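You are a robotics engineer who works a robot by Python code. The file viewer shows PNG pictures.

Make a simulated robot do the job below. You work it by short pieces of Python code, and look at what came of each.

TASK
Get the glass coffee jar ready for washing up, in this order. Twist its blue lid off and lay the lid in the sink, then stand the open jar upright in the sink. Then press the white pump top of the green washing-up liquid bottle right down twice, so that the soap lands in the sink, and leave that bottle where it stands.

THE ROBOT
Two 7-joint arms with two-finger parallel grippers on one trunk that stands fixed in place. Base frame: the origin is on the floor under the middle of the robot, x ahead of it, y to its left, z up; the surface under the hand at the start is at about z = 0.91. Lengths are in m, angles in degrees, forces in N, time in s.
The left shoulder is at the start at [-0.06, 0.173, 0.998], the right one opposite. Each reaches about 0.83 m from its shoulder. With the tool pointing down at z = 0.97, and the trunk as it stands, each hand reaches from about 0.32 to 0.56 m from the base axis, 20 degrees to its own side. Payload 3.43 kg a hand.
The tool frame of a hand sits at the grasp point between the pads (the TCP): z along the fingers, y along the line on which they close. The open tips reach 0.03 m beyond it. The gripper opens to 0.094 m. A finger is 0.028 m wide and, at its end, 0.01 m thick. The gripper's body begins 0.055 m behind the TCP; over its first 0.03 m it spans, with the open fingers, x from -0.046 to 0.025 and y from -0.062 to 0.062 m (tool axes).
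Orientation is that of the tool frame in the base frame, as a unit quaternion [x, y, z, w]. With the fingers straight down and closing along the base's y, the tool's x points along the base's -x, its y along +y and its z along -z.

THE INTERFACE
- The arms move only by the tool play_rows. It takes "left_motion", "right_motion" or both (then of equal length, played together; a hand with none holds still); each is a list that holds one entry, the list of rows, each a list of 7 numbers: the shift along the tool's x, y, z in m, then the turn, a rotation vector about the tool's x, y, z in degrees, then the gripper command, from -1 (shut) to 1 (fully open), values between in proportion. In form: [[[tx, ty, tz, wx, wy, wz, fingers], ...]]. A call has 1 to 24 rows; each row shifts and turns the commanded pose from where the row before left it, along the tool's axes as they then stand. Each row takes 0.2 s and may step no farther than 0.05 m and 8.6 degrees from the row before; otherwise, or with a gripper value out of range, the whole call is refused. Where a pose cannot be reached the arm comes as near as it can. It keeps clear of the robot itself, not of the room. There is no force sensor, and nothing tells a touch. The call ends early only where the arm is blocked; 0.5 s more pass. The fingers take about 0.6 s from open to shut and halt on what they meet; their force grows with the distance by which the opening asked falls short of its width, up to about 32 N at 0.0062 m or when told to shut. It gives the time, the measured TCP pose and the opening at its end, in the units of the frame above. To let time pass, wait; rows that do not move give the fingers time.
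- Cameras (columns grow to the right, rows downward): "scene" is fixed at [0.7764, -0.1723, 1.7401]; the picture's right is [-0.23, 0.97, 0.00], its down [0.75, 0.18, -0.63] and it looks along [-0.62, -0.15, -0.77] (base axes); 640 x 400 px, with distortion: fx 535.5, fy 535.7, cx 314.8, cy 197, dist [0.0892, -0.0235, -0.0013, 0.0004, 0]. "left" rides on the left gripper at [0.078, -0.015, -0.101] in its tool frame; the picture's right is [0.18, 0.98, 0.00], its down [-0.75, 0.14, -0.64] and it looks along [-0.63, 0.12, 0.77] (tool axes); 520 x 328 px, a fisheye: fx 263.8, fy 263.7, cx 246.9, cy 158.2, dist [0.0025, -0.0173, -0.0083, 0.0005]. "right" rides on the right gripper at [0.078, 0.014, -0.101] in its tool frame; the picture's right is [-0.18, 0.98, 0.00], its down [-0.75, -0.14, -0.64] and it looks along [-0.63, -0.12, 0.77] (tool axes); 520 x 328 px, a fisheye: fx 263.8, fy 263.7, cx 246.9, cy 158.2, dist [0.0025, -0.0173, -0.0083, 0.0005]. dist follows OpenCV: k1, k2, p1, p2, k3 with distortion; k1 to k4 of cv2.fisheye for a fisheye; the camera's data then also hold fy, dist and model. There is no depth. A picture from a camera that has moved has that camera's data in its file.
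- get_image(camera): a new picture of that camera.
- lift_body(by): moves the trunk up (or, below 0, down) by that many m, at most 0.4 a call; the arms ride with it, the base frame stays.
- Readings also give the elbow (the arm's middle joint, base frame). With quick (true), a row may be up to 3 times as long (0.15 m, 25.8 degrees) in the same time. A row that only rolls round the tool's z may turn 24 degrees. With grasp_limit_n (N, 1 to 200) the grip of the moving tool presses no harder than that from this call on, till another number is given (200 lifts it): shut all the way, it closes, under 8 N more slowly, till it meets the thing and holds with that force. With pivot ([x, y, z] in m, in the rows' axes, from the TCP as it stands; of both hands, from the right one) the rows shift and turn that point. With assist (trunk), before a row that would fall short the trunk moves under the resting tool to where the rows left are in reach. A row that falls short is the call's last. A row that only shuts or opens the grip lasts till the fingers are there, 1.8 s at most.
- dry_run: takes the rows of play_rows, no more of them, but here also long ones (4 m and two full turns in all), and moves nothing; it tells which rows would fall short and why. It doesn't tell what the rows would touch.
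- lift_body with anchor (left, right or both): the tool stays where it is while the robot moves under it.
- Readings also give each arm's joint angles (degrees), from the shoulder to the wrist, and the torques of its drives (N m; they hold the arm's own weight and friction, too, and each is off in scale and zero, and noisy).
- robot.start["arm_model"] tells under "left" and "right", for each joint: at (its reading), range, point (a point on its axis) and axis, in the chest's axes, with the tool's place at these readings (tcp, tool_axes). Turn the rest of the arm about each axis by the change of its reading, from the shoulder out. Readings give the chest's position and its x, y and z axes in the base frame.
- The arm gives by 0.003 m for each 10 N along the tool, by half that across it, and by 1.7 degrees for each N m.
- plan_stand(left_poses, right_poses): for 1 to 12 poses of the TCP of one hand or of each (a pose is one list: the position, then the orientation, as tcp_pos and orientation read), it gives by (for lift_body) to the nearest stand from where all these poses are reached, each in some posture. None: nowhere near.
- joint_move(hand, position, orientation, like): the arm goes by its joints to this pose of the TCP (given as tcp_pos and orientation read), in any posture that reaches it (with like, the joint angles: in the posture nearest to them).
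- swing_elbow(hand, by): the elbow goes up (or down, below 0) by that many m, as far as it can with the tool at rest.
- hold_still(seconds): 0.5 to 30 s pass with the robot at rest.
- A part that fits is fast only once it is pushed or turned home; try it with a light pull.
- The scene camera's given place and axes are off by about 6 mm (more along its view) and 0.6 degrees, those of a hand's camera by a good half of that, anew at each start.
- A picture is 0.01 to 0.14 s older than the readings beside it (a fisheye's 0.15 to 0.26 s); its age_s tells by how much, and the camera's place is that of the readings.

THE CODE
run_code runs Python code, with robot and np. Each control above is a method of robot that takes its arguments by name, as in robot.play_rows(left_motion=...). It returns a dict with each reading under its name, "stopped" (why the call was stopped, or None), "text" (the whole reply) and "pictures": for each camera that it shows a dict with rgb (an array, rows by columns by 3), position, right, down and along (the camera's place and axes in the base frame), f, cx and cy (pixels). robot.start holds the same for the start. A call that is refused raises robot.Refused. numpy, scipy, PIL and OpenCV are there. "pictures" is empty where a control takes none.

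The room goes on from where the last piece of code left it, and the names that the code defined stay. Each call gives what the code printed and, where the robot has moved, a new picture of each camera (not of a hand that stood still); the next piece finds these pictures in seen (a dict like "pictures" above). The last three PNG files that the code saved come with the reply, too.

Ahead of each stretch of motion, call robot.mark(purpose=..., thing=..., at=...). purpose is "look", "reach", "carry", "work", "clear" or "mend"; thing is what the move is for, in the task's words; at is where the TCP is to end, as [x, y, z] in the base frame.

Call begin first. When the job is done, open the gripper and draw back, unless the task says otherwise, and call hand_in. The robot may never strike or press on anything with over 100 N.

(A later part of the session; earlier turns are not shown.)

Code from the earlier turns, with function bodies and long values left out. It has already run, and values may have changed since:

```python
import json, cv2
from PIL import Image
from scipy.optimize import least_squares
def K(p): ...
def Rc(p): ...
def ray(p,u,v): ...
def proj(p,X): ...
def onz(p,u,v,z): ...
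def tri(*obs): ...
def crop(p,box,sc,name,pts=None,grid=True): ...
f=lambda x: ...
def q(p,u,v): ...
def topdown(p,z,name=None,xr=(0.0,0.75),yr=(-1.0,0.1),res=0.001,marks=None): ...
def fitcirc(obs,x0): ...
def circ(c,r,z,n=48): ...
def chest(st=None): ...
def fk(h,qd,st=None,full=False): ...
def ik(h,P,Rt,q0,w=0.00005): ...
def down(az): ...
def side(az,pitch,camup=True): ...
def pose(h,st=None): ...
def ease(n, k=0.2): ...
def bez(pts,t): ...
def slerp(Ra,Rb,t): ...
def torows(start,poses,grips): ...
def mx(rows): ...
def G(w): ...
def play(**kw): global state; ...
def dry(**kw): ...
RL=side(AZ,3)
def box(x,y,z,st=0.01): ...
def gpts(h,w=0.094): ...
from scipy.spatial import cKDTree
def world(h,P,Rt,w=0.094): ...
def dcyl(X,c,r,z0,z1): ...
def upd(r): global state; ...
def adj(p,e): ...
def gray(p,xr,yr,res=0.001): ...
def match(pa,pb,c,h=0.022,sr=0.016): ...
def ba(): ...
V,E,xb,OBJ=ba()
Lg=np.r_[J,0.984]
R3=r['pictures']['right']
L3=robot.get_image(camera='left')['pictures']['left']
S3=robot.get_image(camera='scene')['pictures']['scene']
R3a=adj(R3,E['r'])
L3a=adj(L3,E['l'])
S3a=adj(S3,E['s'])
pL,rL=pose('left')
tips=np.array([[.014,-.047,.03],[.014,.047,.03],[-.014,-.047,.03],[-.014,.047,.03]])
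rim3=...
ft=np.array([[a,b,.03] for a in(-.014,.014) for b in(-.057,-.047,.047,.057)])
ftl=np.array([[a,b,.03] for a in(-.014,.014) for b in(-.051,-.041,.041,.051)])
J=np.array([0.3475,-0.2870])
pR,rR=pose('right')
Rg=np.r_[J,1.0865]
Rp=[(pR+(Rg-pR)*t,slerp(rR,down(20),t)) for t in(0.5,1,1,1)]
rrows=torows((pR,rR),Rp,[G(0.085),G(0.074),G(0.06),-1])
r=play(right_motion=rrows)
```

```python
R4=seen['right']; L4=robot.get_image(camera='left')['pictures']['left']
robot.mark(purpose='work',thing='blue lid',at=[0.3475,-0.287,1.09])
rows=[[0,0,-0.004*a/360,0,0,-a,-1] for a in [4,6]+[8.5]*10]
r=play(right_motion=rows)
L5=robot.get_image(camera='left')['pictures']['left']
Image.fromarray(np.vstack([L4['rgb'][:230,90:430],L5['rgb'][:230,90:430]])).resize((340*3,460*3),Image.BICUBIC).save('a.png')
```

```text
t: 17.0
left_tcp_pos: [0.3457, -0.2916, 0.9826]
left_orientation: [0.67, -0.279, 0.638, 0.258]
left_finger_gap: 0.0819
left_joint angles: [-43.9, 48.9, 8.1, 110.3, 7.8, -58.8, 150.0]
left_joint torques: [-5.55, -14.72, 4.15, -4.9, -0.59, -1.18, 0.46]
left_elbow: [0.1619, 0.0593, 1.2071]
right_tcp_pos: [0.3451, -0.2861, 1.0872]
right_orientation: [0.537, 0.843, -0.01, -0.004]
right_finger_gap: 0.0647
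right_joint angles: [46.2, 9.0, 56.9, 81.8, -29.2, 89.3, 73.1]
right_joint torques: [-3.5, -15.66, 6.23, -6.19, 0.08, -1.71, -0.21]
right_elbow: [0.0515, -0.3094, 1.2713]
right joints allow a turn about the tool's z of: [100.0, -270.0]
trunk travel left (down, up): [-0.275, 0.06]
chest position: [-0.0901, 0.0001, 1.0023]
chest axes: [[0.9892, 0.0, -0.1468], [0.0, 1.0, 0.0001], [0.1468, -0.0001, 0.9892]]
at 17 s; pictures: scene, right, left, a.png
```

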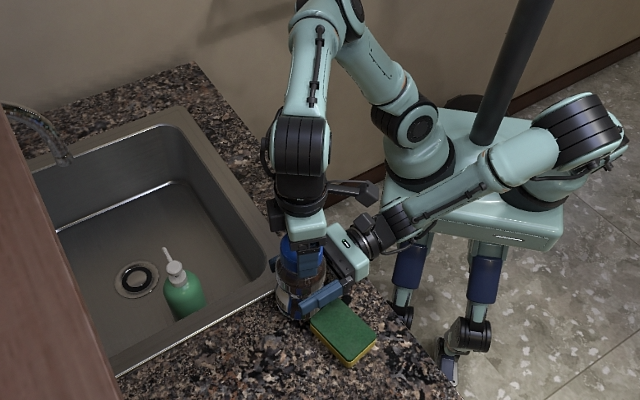

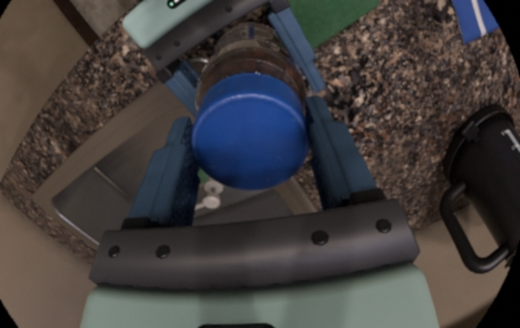

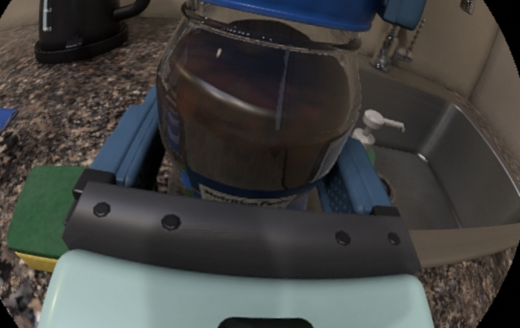

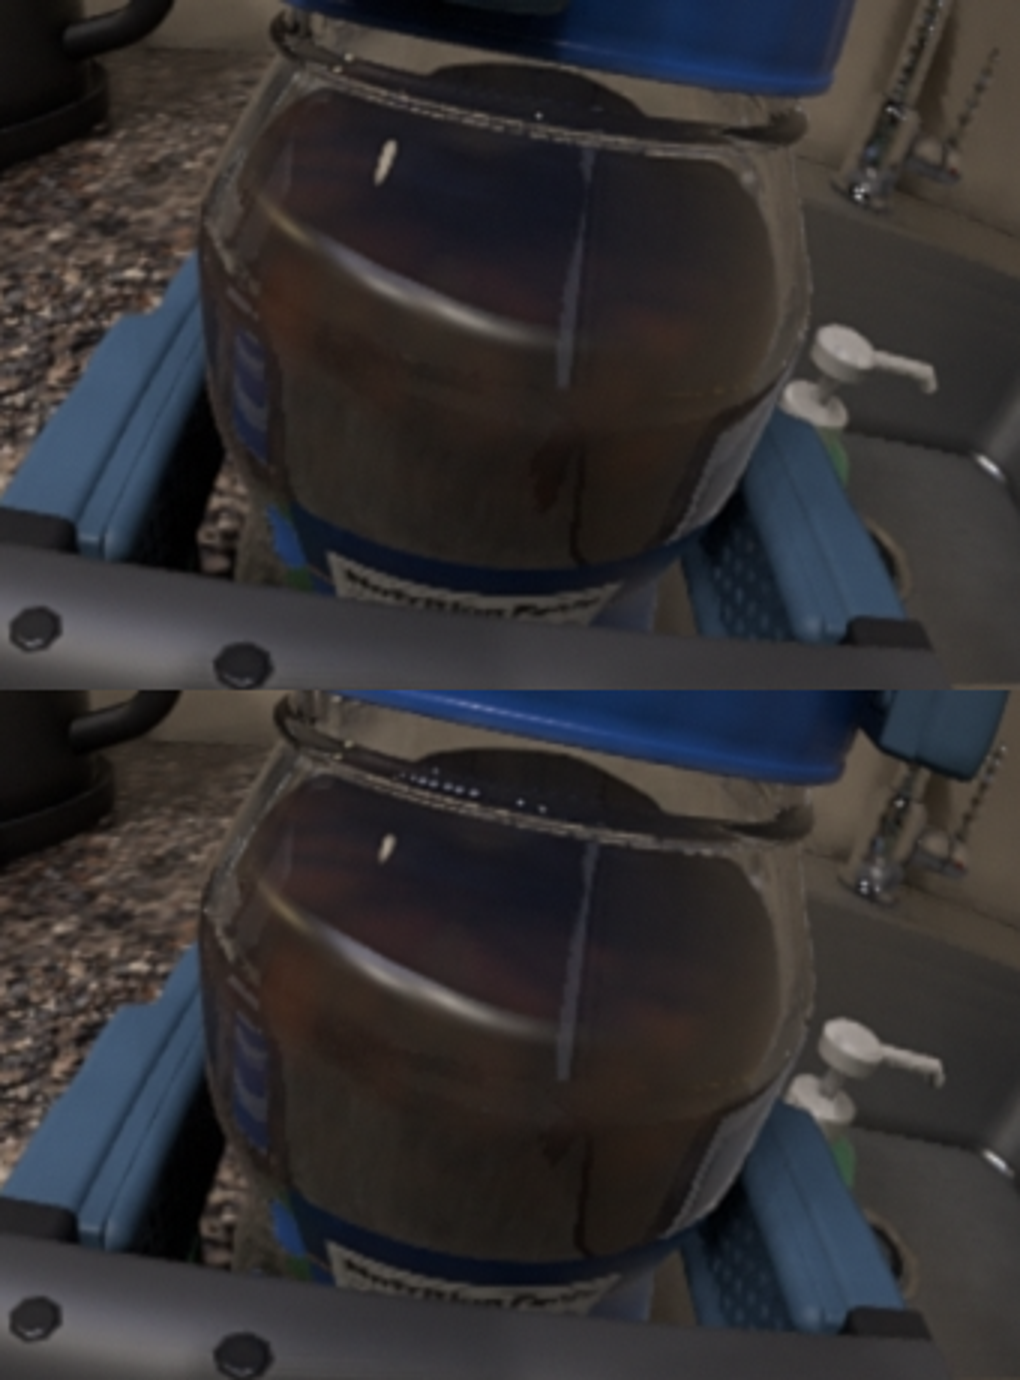

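```python
print(pose('right')[1][:,2].round(4))
cmdR=(np.array([0.3475,-0.287,1.0876]),down(115))
n=17;T=ease(n,0.12)
tgt=np.array([0.3450,-0.2862,1.0876+0.0055])
Rp=[(np.r_[cmdR[0][:2]+(tgt[:2]-cmdR[0][:2])*min(1,(i+1)/3),cmdR[0][2]+0.0055*t],down(115+243*t)) for i,t in enumerate(T)]
rows=torows(cmdR,Rp,-1); print(mx(rows))
r=play(right_motion=rows,quick=True); cmdR=Rp[-1]
L6=robot.get_image(camera='left')['pictures']['left']
Image.fromarray(np.vstack([L4['rgb'][:110,130:430],L5['rgb'][:110,130:430],L6['rgb'][:110,130:430]])).resize((300*4,330*4),Image.BICUBIC).save('a.png')
```

```text
[-0.0175 -0.0126 -0.9998]
(17, np.float64(0.0009), np.float64(15.62))
t: 20.8
left_tcp_pos: [0.346, -0.2914, 0.9829]
left_orientation: [0.672, -0.275, 0.635, 0.265]
left_finger_gap: 0.0816
left_joint angles: [-43.5, 48.9, 8.5, 110.7, 7.5, -59.0, 150.9]
left_joint torques: [-5.9, -16.75, 4.78, -6.68, -1.22, -1.82, -0.08]
left_elbow: [0.163, 0.0591, 1.2073]
right_tcp_pos: [0.3442, -0.2853, 1.0937]
right_orientation: [1.0, -0.019, 0.001, 0.004]
right_finger_gap: 0.0647
right_joint angles: [61.6, 29.7, 99.0, 81.8, -52.5, 104.0, -152.2]
right_joint torques: [-4.97, -16.08, 8.94, -2.59, 0.25, -0.16, -0.1]
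right_elbow: [0.0746, -0.3816, 1.2045]
right joints allow a turn about the tool's z of: [340.0, -20.0]
trunk travel left (down, up): [-0.275, 0.06]
chest position: [-0.0896, 0.0001, 1.0028]
chest axes: [[0.9892, 0.0, -0.1468], [0.0, 1.0, 0.0001], [0.1468, -0.0001, 0.9892]]
at 21 s; pictures: scene, right, left, a.png
```

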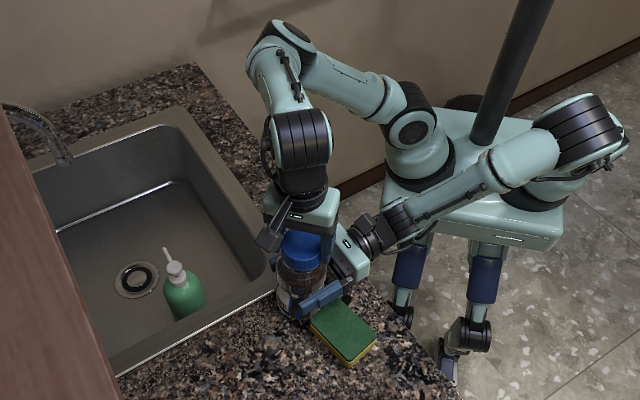

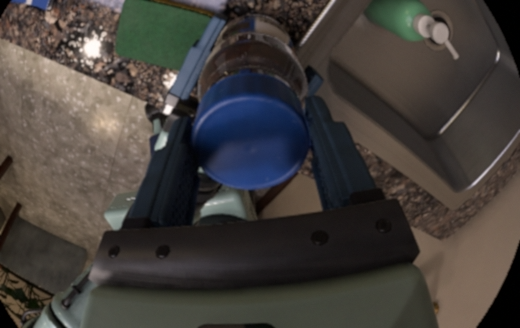

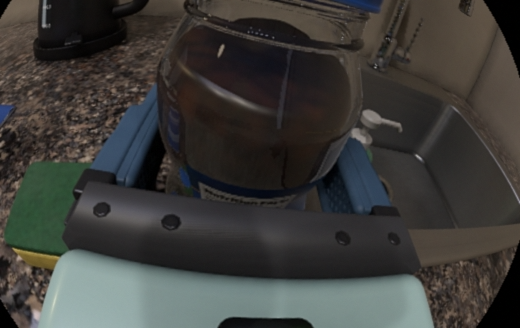

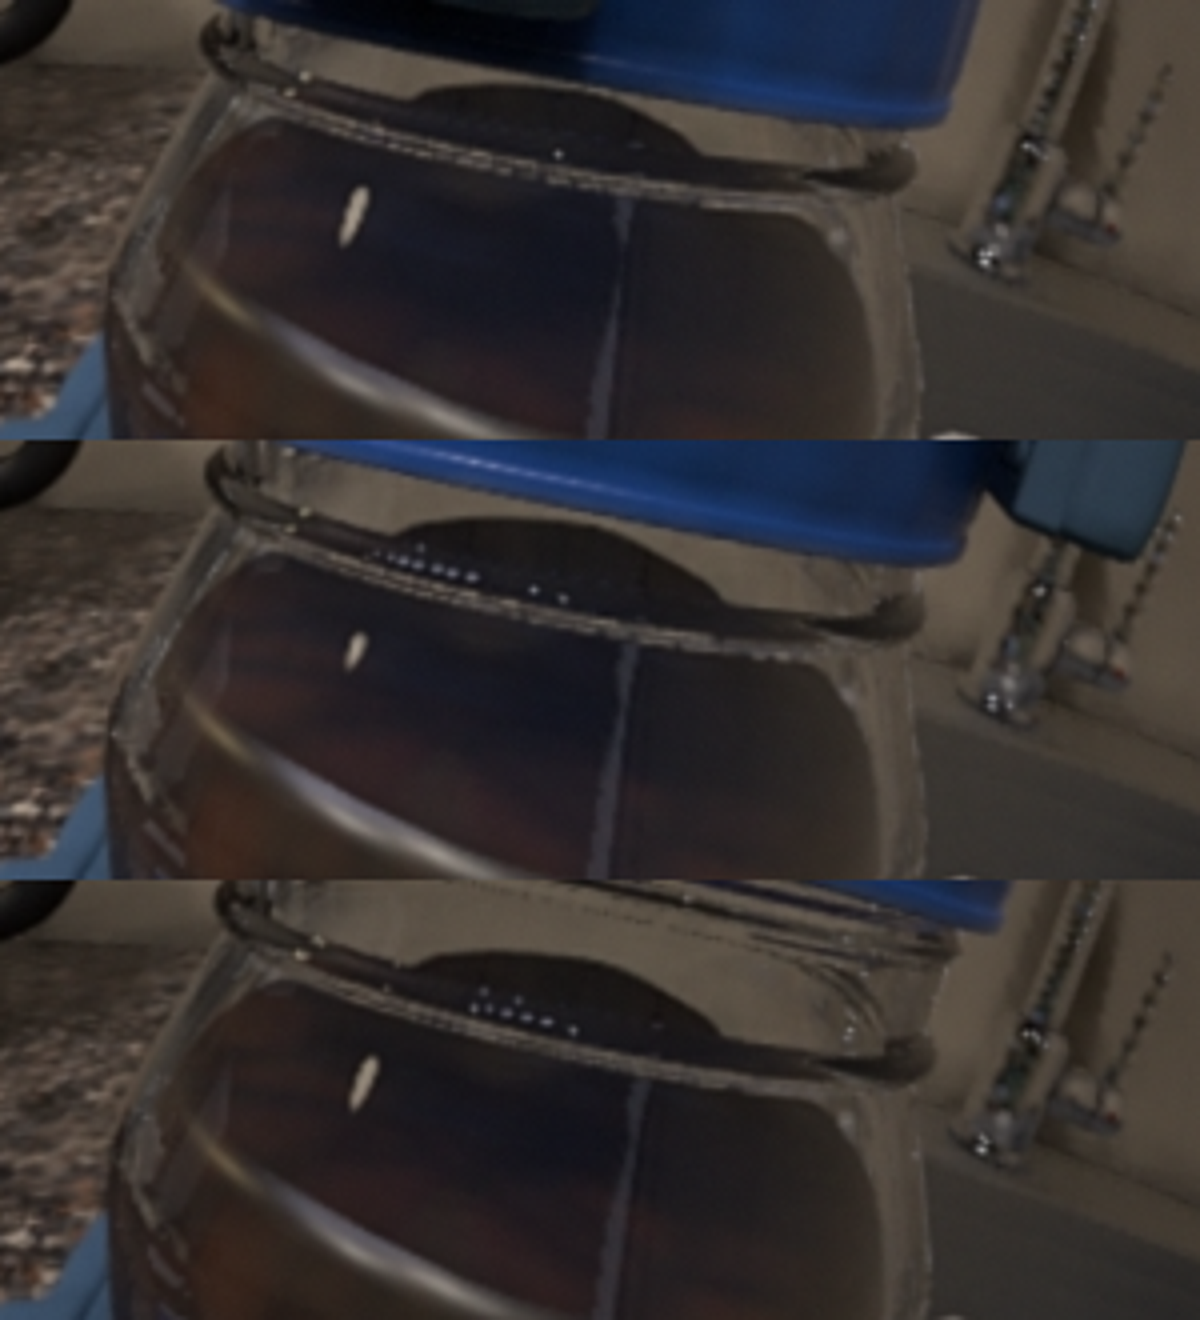

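```python
Rp=[(cmdR[0]+[0,0,dz],down(358+a)) for dz,a in[(0.001,7.5),(0.003,15),(0.006,15)]]
rows=torows(cmdR,Rp,-1); print(mx(rows))
r=play(right_motion=rows); cmdR=Rp[-1]
L7=robot.get_image(camera='left')['pictures']['left']
Image.fromarray(np.vstack([L6['rgb'][:110,130:430],L7['rgb'][:110,130:430]])).resize((300*4,220*4),Image.BICUBIC).save('a.png')
```

```text
(3, np.float64(0.003), np.float64(7.5))
t: 21.8
left_tcp_pos: [0.346, -0.2917, 0.9829]
left_orientation: [0.671, -0.276, 0.635, 0.264]
left_finger_gap: 0.0816
left_joint angles: [-43.6, 48.9, 8.4, 110.6, 7.4, -58.9, 150.8]
left_joint torques: [-5.6, -17.22, 4.21, -6.77, -0.96, -1.99, 0.02]
left_elbow: [0.163, 0.0591, 1.2073]
right_tcp_pos: [0.3453, -0.2859, 1.0991]
right_orientation: [0.993, 0.114, 0.001, 0.003]
right_finger_gap: 0.0647
right_joint angles: [60.2, 31.4, 100.9, 80.7, -54.5, 106.7, -166.2]
right_joint torques: [-4.33, -17.38, 8.13, -3.12, 0.12, 0.12, 0.04]
right_elbow: [0.085, -0.3846, 1.1982]
right joints allow a turn about the tool's z of: [360.0, -10.0]
trunk travel left (down, up): [-0.275, 0.06]
chest position: [-0.0896, 0.0, 1.0028]
chest axes: [[0.9892, 0.0, -0.1468], [0.0, 1.0, 0.0002], [0.1468, -0.0002, 0.9892]]
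at 22 s; pictures: scene, right, left, a.png
```

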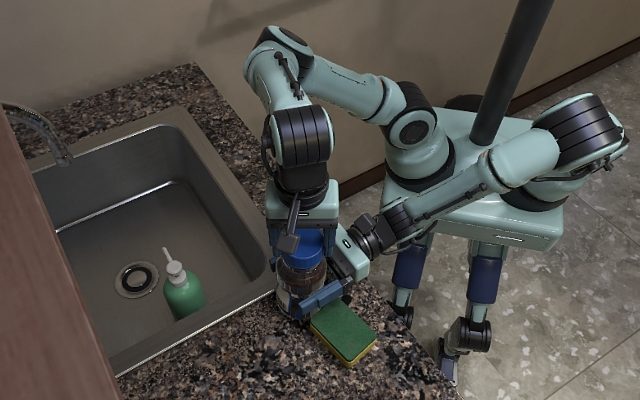

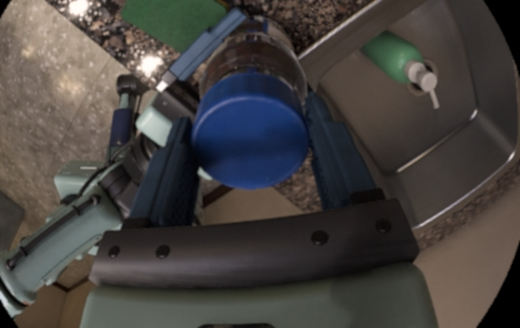

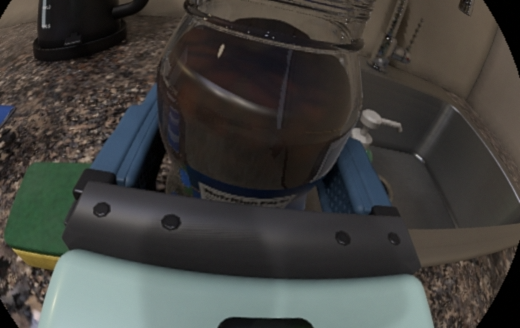

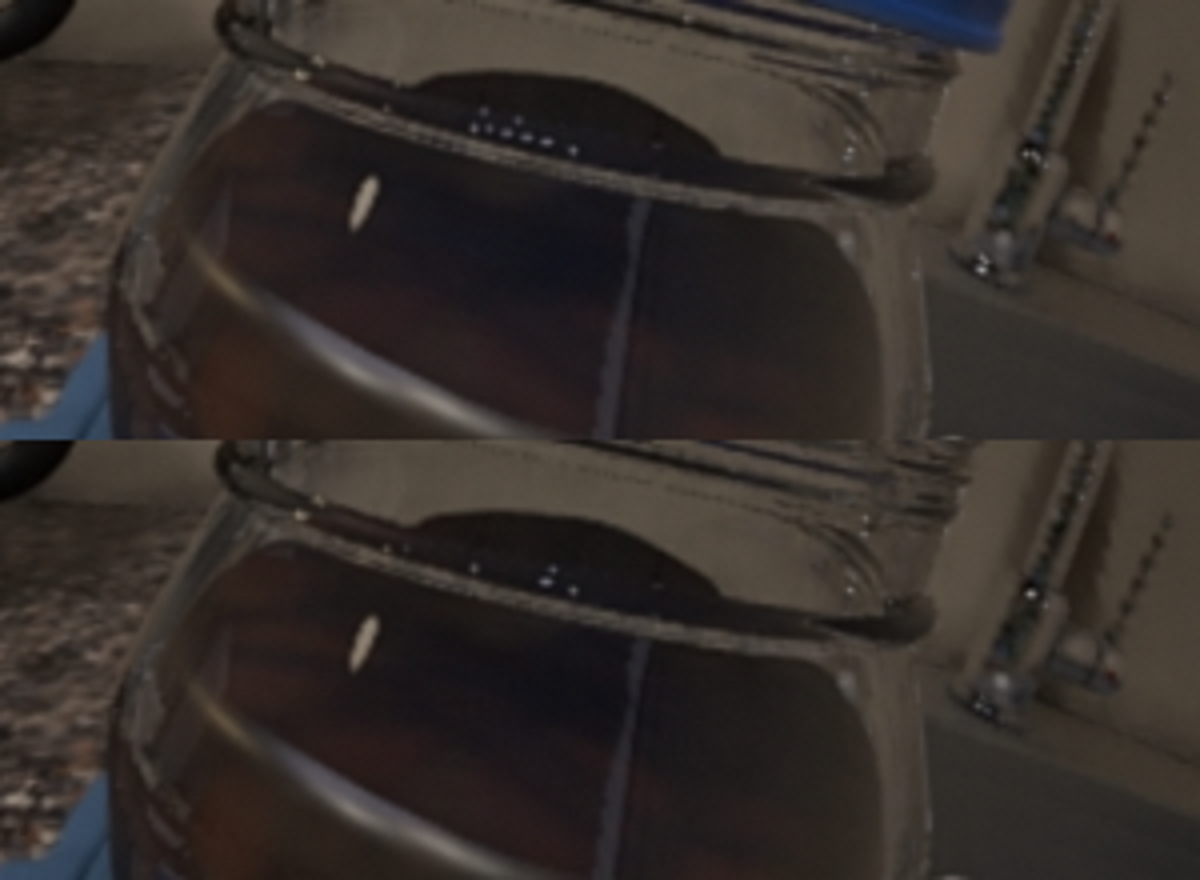

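```python
R7=seen['right']; R7a=adj(R7,E['r']); Sa=V['S']
topdown(Sa,0.915,'a.png',xr=(-0.15,0.65),yr=(-1.05,-0.2))
topdown(V['R2'],0.915,'b.png',xr=(-0.15,0.65),yr=(-1.05,-0.2))
ims=[]
for p in (Sa,V['R2'],V['R0']):
    topdown(p,0.748,'t.png',xr=(0,0.55),yr=(-0.95,-0.4)); ims.append(np.array(Image.open('t.png')))
Image.fromarray(np.hstack(ims)).save('c.png')
import os; os.remove('t.png')
print('spout',tri((Sa,64.5,162),(V['L1'],430.5,37)))
print('tap base',tri((V['R0'],62,168),(V['L1'],366,78),(V['R2'],504,90)))
```

```text
spout (array([ 0.298 , -0.666 ,  1.1208]), [0.0055, 0.0055])
tap base (array([ 0.4236, -0.7871,  0.9238]), [0.0026, 0.003, 0.0025])
at 22 s; pictures: a.png, b.png, c.png
```

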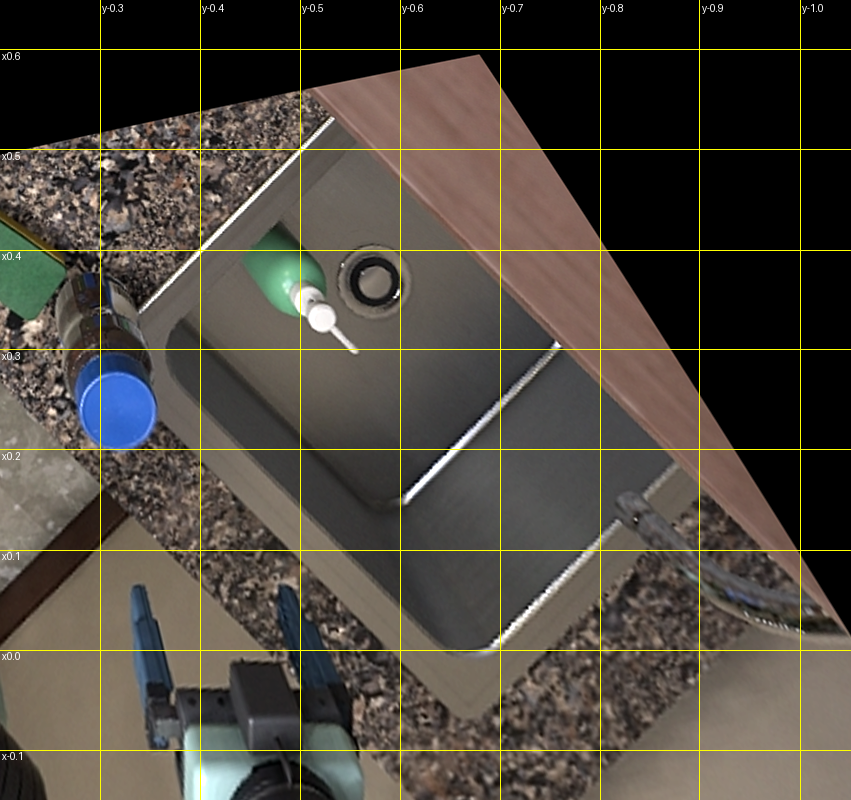

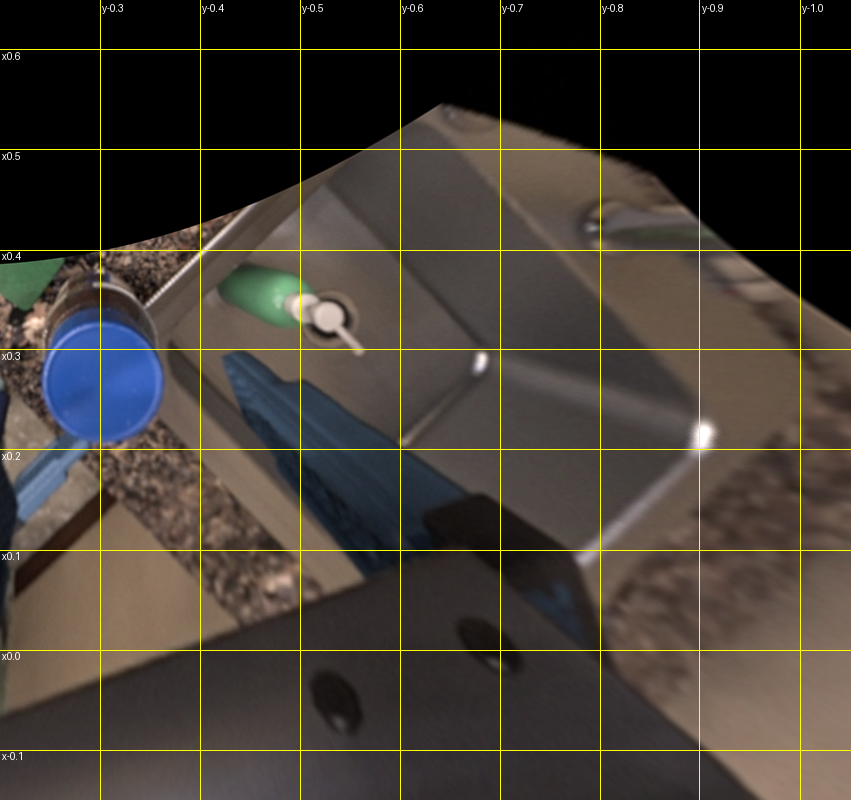

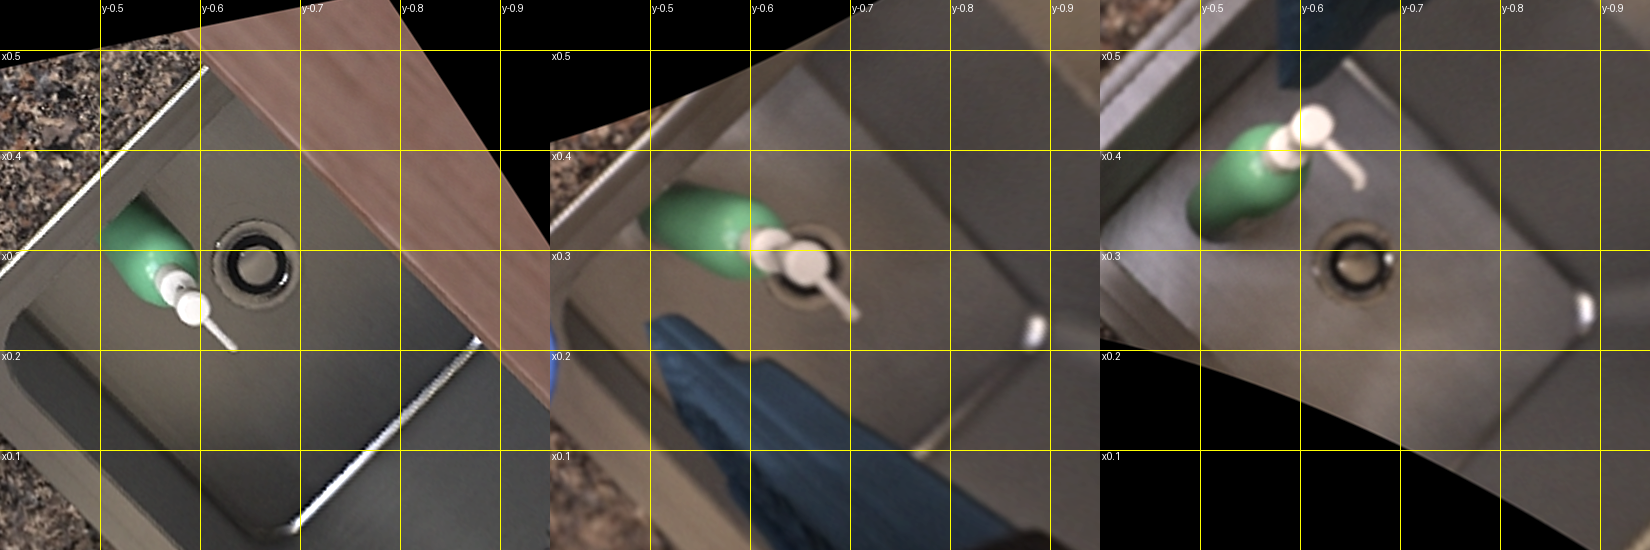

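```python
r2=np.sqrt(.5)
def UW(u,w,z): return np.array([(w-u)*r2,-(u+w)*r2,z])
def uw(X): X=np.atleast_2d(X); return np.c_[-(X[:,0]+X[:,1])*r2,(X[:,0]-X[:,1])*r2,X[:,2]]
tap=np.array([UW(.26,.68,z) for z in np.arange(1.115,1.2,.01)]+[UW(.26,.768-.088*np.cos(a),1.19+.088*np.sin(a)) for a in np.linspace(0,np.pi,25)]+[UW(.26,.856,z) for z in np.arange(.92,1.2,.01)])
ttap=cKDTree(tap); B=OBJ['pump'][:2]
def dsink(X):
    q_=uw(X); on=q_[:,1]>0.33
    side_=np.minimum.reduce([q_[:,0]-.045,.475-q_[:,0],q_[:,1]-.458,.795-q_[:,1]]); up=q_[:,2]-.917
    d=np.where((side_>0)&(up>0),np.hypot(side_,up),np.maximum(side_,up))
    return d[on].min() if on.any() else 9
def clear(poses,w,extra=None,jar=None,h='right'):
    o={'sink':9,'tap':9,'bottle':9,'jar':9}
    for P,Rt in poses:
        X=world(h,P,Rt,w)
        if extra is not None: X=np.vstack([X,P+extra@Rt.T])
        o['sink']=min(o['sink'],dsink(X)); o['tap']=min(o['tap'],ttap.query(X)[0].min()-.013)
        o['bottle']=min(o['bottle'],dcyl(X,B,.036,.74,.88),dcyl(X,B,.018,.74,.93),dcyl(X,OBJ['nozzle'][:2],.008,.915,.93))
        if jar is not None:o['jar']=min(o['jar'],dcyl(X,jar[0],.042,jar[1],jar[2]))
    return {k:round(float(v),3) for k,v in o.items()}
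from scipy.interpolate import splprep,splev
def path(ctrl,n,k=0.2,deg=3):
    # clamped B-spline through control polygon, sampled by arc length with eased speed
    c=np.array(ctrl,float); m=len(c); deg=min(deg,m-1)
    kn=np.r_[np.zeros(deg),np.linspace(0,1,m-deg+1),np.ones(deg)]
    tt=np.linspace(0,1,800); X=np.array(splev(tt,(kn,list(c.T),deg))).T
    sl=np.r_[0,np.cumsum(np.linalg.norm(np.diff(X[:,:3],axis=0),axis=1))]; T=ease(n,k)
    return np.array([[np.interp(t*sl[-1],sl,X[:,j]) for j in range(c.shape[1])] for t in T])
lidp=np.vstack([circ((0,0),.033,z,24) for z in(0.01,0.034)])
LID=(0.365,0.60)
p0=cmdR[0]
ctrl=[np.r_[p0,13],np.r_[p0+[0,0,.03],13],np.r_[p0+[0,0,.06],8],np.r_[UW(.10,.48,1.15),-20],np.r_[UW(.27,.52,1.06),-65],np.r_[UW(LID[0],LID[1]-.02,0.99),-78],np.r_[UW(*LID,0.90),-78],np.r_[UW(*LID,0.83),-78]]
Q=path(ctrl,24,0.22)
Rp=[(x[:3],down(x[3])) for x in Q]
rrows=torows(cmdR,Rp,-1); print(mx(rrows)); print(np.c_[uw(Q[:,:3]),Q[:,3]].round(3))
print(clear(Rp[2:],0.065,lidp,(J,.9,1.074))); print(clear([(UW(*LID,0.78),down(-78))],0.085))
cmdL=(Lg,RL)
Lout=Lg-0.115*RL[:,2]+[0.005,0.01,0.01]
Lp=[cmdL]*7+[(bez([Lg,Lg-0.08*RL[:,2],Lout],t),RL) for t in ease(9,.3)]; Lp+=[Lp[-1]]*(24-len(Lp))
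lrows=torows(cmdL,Lp,[-1]*4+[1]*20)
r=dry(left_motion=lrows,right_motion=rrows)
r=dry(right_motion=rrows[:22]+torows(Rp[21],[(UW(*LID,0.775),down(-78))],-1))
```

```text
(24, np.float64(0.0325), np.float64(7.16))
[[-4.2000e-02  4.4600e-01  1.1070e+00  1.2935e+01]
 [-4.1000e-02  4.4600e-01  1.1210e+00  1.2377e+01]
 [-3.5000e-02  4.4800e-01  1.1400e+00  9.6040e+00]
 [-1.3000e-02  4.5300e-01  1.1510e+00  3.2520e+00]
 [ 1.9000e-02  4.6100e-01  1.1530e+00 -3.7970e+00]
 [ 5.0000e-02  4.6800e-01  1.1490e+00 -1.0605e+01]
 [ 8.1000e-02  4.7600e-01  1.1430e+00 -1.7461e+01]
 [ 1.1200e-01  4.8300e-01  1.1340e+00 -2.4478e+01]
 [ 1.4100e-01  4.9000e-01  1.1230e+00 -3.1640e+01]
 [ 1.7000e-01  4.9700e-01  1.1100e+00 -3.8792e+01]
 [ 1.9900e-01  5.0500e-01  1.0960e+00 -4.5793e+01]
 [ 2.2600e-01  5.1300e-01  1.0810e+00 -5.2502e+01]
 [ 2.5300e-01  5.2200e-01  1.0660e+00 -5.8735e+01]
 [ 2.7900e-01  5.3200e-01  1.0500e+00 -6.4237e+01]
 [ 3.0400e-01  5.4400e-01  1.0320e+00 -6.8858e+01]
 [ 3.2600e-01  5.5700e-01  1.0120e+00 -7.2512e+01]
 [ 3.4400e-01  5.7000e-01  9.8900e-01 -7.5132e+01]
 [ 3.5600e-01  5.8200e-01  9.6100e-01 -7.6748e+01]
 [ 3.6200e-01  5.9100e-01  9.3000e-01 -7.7560e+01]
 [ 3.6400e-01  5.9600e-01  8.9800e-01 -7.7888e+01]
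 [ 3.6500e-01  5.9900e-01  8.7200e-01 -7.7978e+01]
 [ 3.6500e-01  6.0000e-01  8.5200e-01 -7.7997e+01]
 [ 3.6500e-01  6.0000e-01  8.3800e-01 -7.8000e+01]
 [ 3.6500e-01  6.0000e-01  8.3000e-01 -7.8000e+01]]
{'sink': 0.027, 'tap': 0.048, 'bottle': 0.107, 'jar': 0.032}
{'sink': 0.027, 'tap': 0.108, 'bottle': 0.116, 'jar': 9.0}
every row is in reach
every row is in reach
at 22 s; pictures: scene
```

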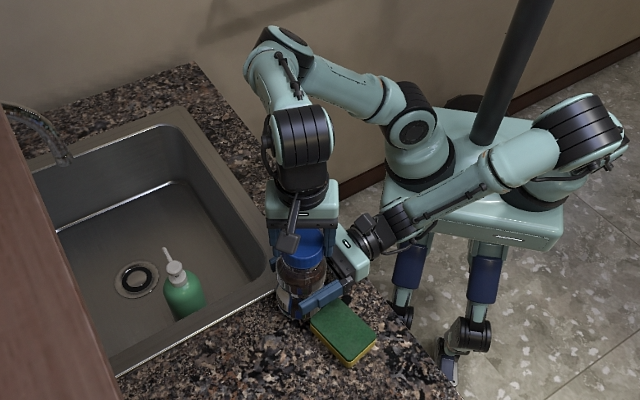

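```python
robot.mark(purpose='carry',thing='blue lid',at=UW(*LID,0.781).tolist())
r=play(left_motion=lrows,right_motion=rrows); cmdR=Rp[-1]; cmdL=Lp[-1]
```

```text
t: 27.0
left_tcp_pos: [0.2708, -0.1989, 0.9987]
left_orientation: [0.671, -0.276, 0.636, 0.264]
left_finger_gap: 0.0942
left_joint angles: [-42.9, 34.7, 9.6, 137.1, 8.3, -71.1, 153.2]
left_joint torques: [-3.49, -10.87, 2.8, -3.77, -0.47, -1.08, -0.01]
left_elbow: [0.1348, 0.12, 1.2543]
right_tcp_pos: [0.1663, -0.6826, 0.8328]
right_orientation: [0.777, -0.629, 0.002, 0.002]
right_finger_gap: 0.0647
right_joint angles: [100.1, 56.6, 85.2, 66.5, -69.7, 80.8, -135.9]
right_joint torques: [1.95, -22.78, 9.01, -2.13, 0.03, -0.08, -0.11]
right_elbow: [-0.0631, -0.487, 1.0707]
left joints allow a turn about the tool's z of: [180.0, -120.0]
right joints allow a turn about the tool's z of: [330.0, -30.0]
trunk travel left (down, up): [-0.275, 0.06]
chest position: [-0.0892, 0.0002, 1.0028]
chest axes: [[0.9892, 0.0, -0.1464], [0.0, 1.0, 0.0], [0.1464, 0.0, 0.9892]]
at 27 s; pictures: scene, right, left
```

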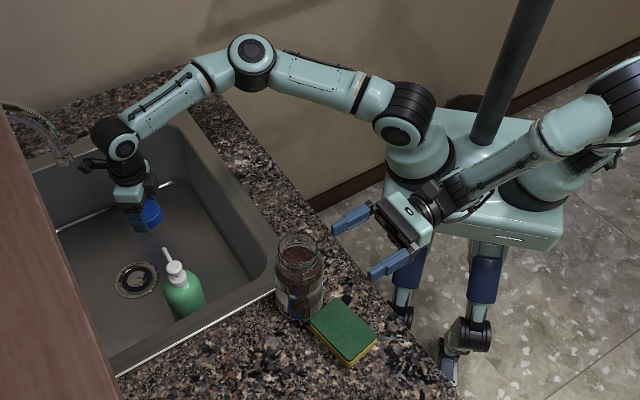

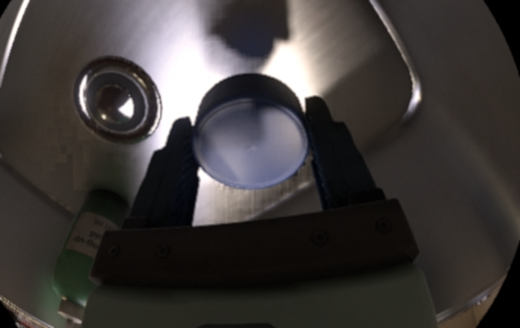

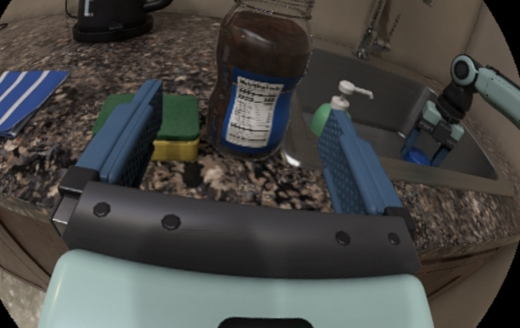

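```python
R8=seen['right'];S8=seen['scene'];L8=seen['left']; R8a=adj(R8,E['r']); S8a=adj(S8,E['s']); L8a=adj(L8,E['l'])
D=OBJ['drain']
crop(R8,(55,40,185,160),8,'a.png',proj(R8a,circ(D,.044,.748)))
crop(S8,(100,235,215,325),10,'b.png',proj(S8a,circ(D,.044,.748)))
crop(S8,(260,220,340,330),11,'c.png',proj(S8a,circ((.3455,-.2875),.028,1.072)))
```

```text
at 27 s; pictures: a.png, b.png, c.png
```

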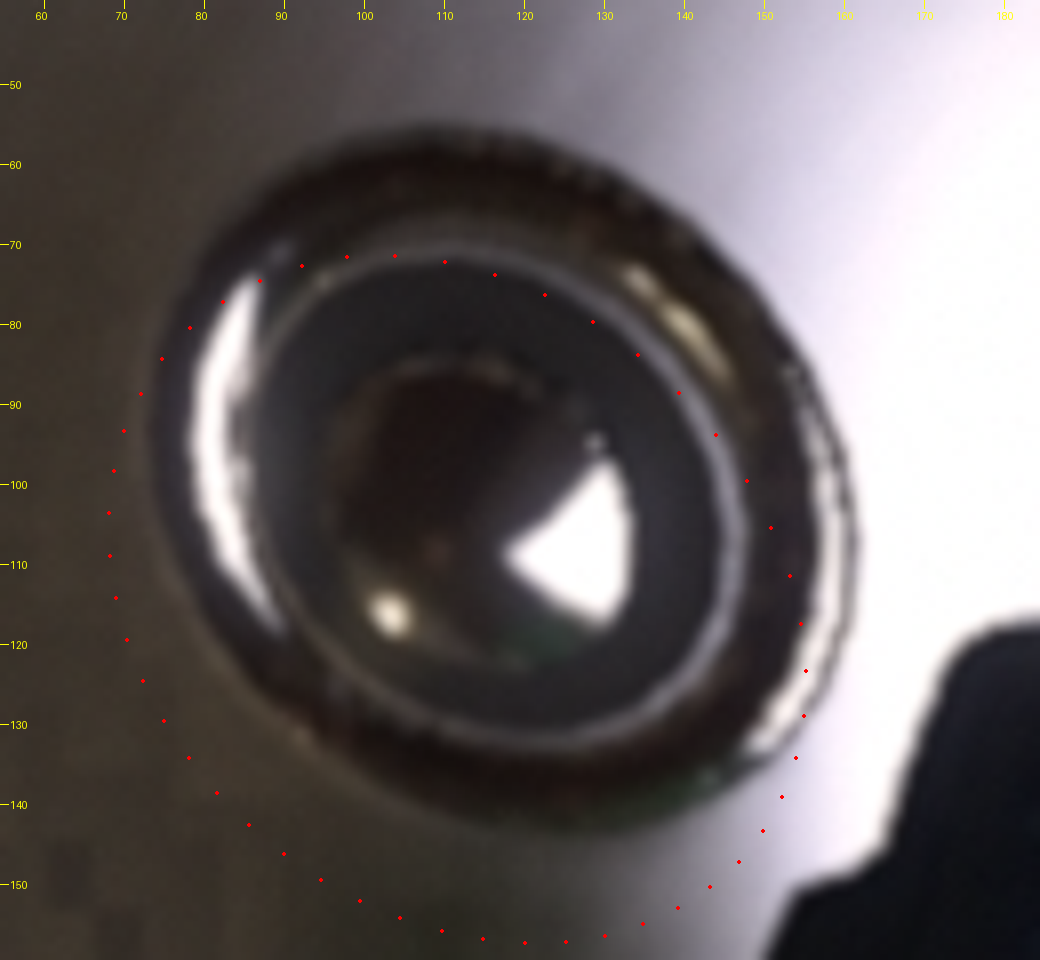

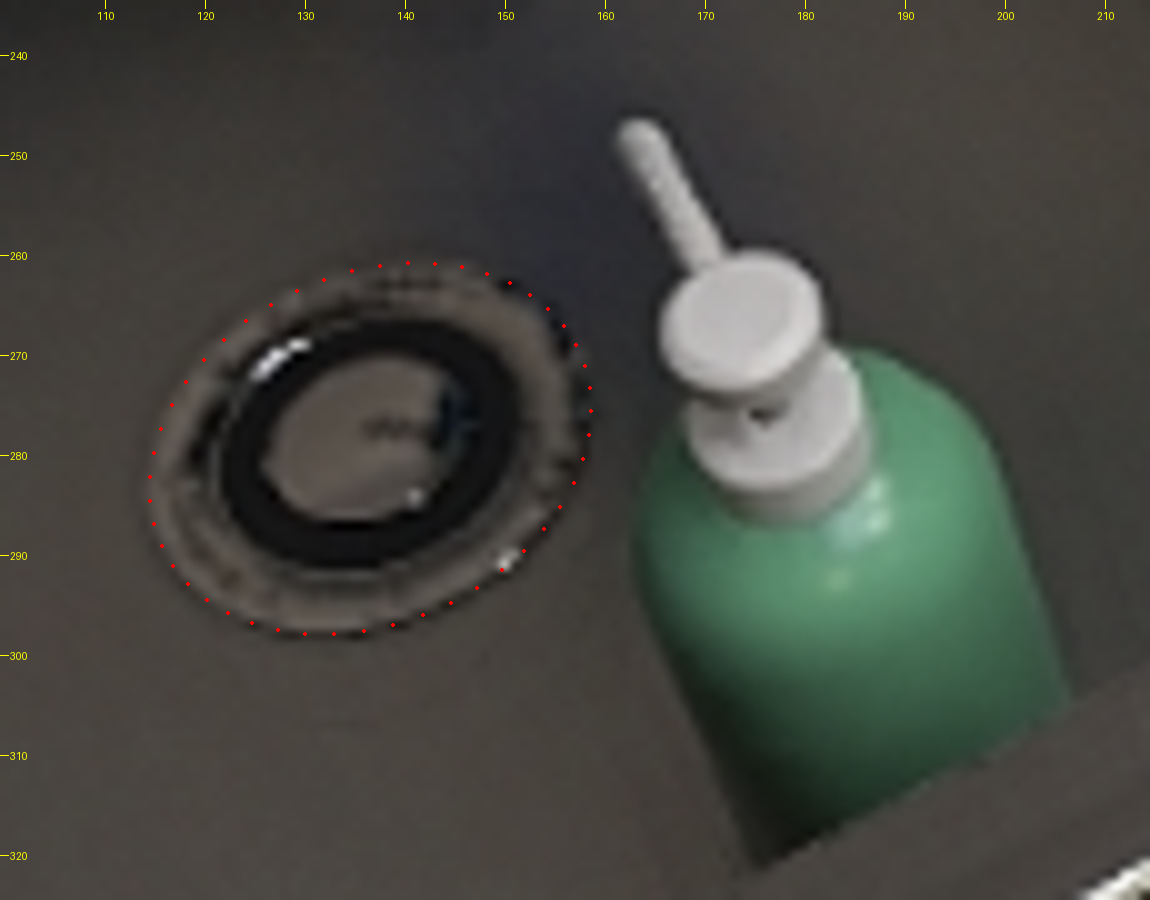

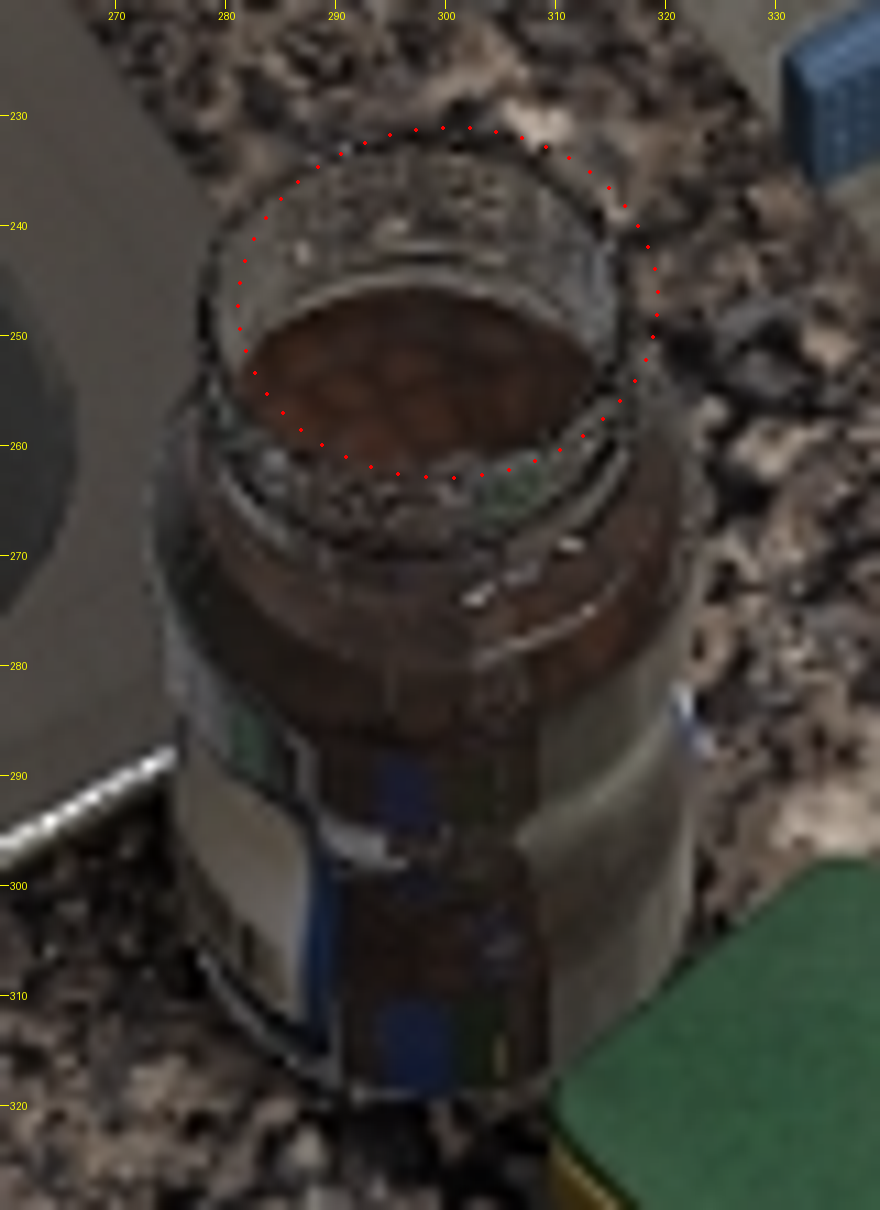

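```python
r=robot.get_image(camera='right'); R9=r['pictures']['right']; print(R9['position'],R8['position'])
print(cv2.phaseCorrelate(cv2.cvtColor(R8['rgb'],cv2.COLOR_RGB2GRAY)[40:160,55:160].astype(np.float32),cv2.cvtColor(R9['rgb'],cv2.COLOR_RGB2GRAY)[40:160,55:160].astype(np.float32)))
R9a=adj(R9,E['r'])
crop(R9,(55,40,185,160),8,'a.png',proj(R9a,circ(D,.044,.748)))
print(tri((R9a,115.5,101.5),(S8a,136.3,279.2)), tri((R9a,115.5,101.5),(V['R0'],113,63.3)), tri((R9a,115.5,101.5),(V['R2'],399,88)))
pR,rR=pose('right')
ft=np.array([[a,b,.03] for a in(-.014,.014) for b in(-.0424,-.0324,.0324,.0424)])
crop(S8,(70,120,200,250),8,'b.png',proj(S8a,np.vstack([pR+ft@rR.T,R8['position'],circ(pR,.033,pR[2]-.033),circ(pR,.031,pR[2]-.009)])))
crop(L8,(380,50,500,200),8,'c.png',proj(L8a,np.vstack([pR+ft@rR.T,circ(pR,.031,pR[2]-.009)])))
```

```text
[ 0.1678 -0.7614  0.9307] [ 0.1678 -0.7614  0.9307]
((-0.002495239302575669, -0.00604692046126587), 1.0085198587841457)
(array([ 0.2817, -0.6641,  0.7349]), [0.0016, 0.0016]) (array([ 0.2877, -0.664 ,  0.7316]), [0.0027, 0.0027]) (array([ 0.2815, -0.6652,  0.7356]), [0.001, 0.001])
at 27 s; pictures: a.png, b.png, c.png
```

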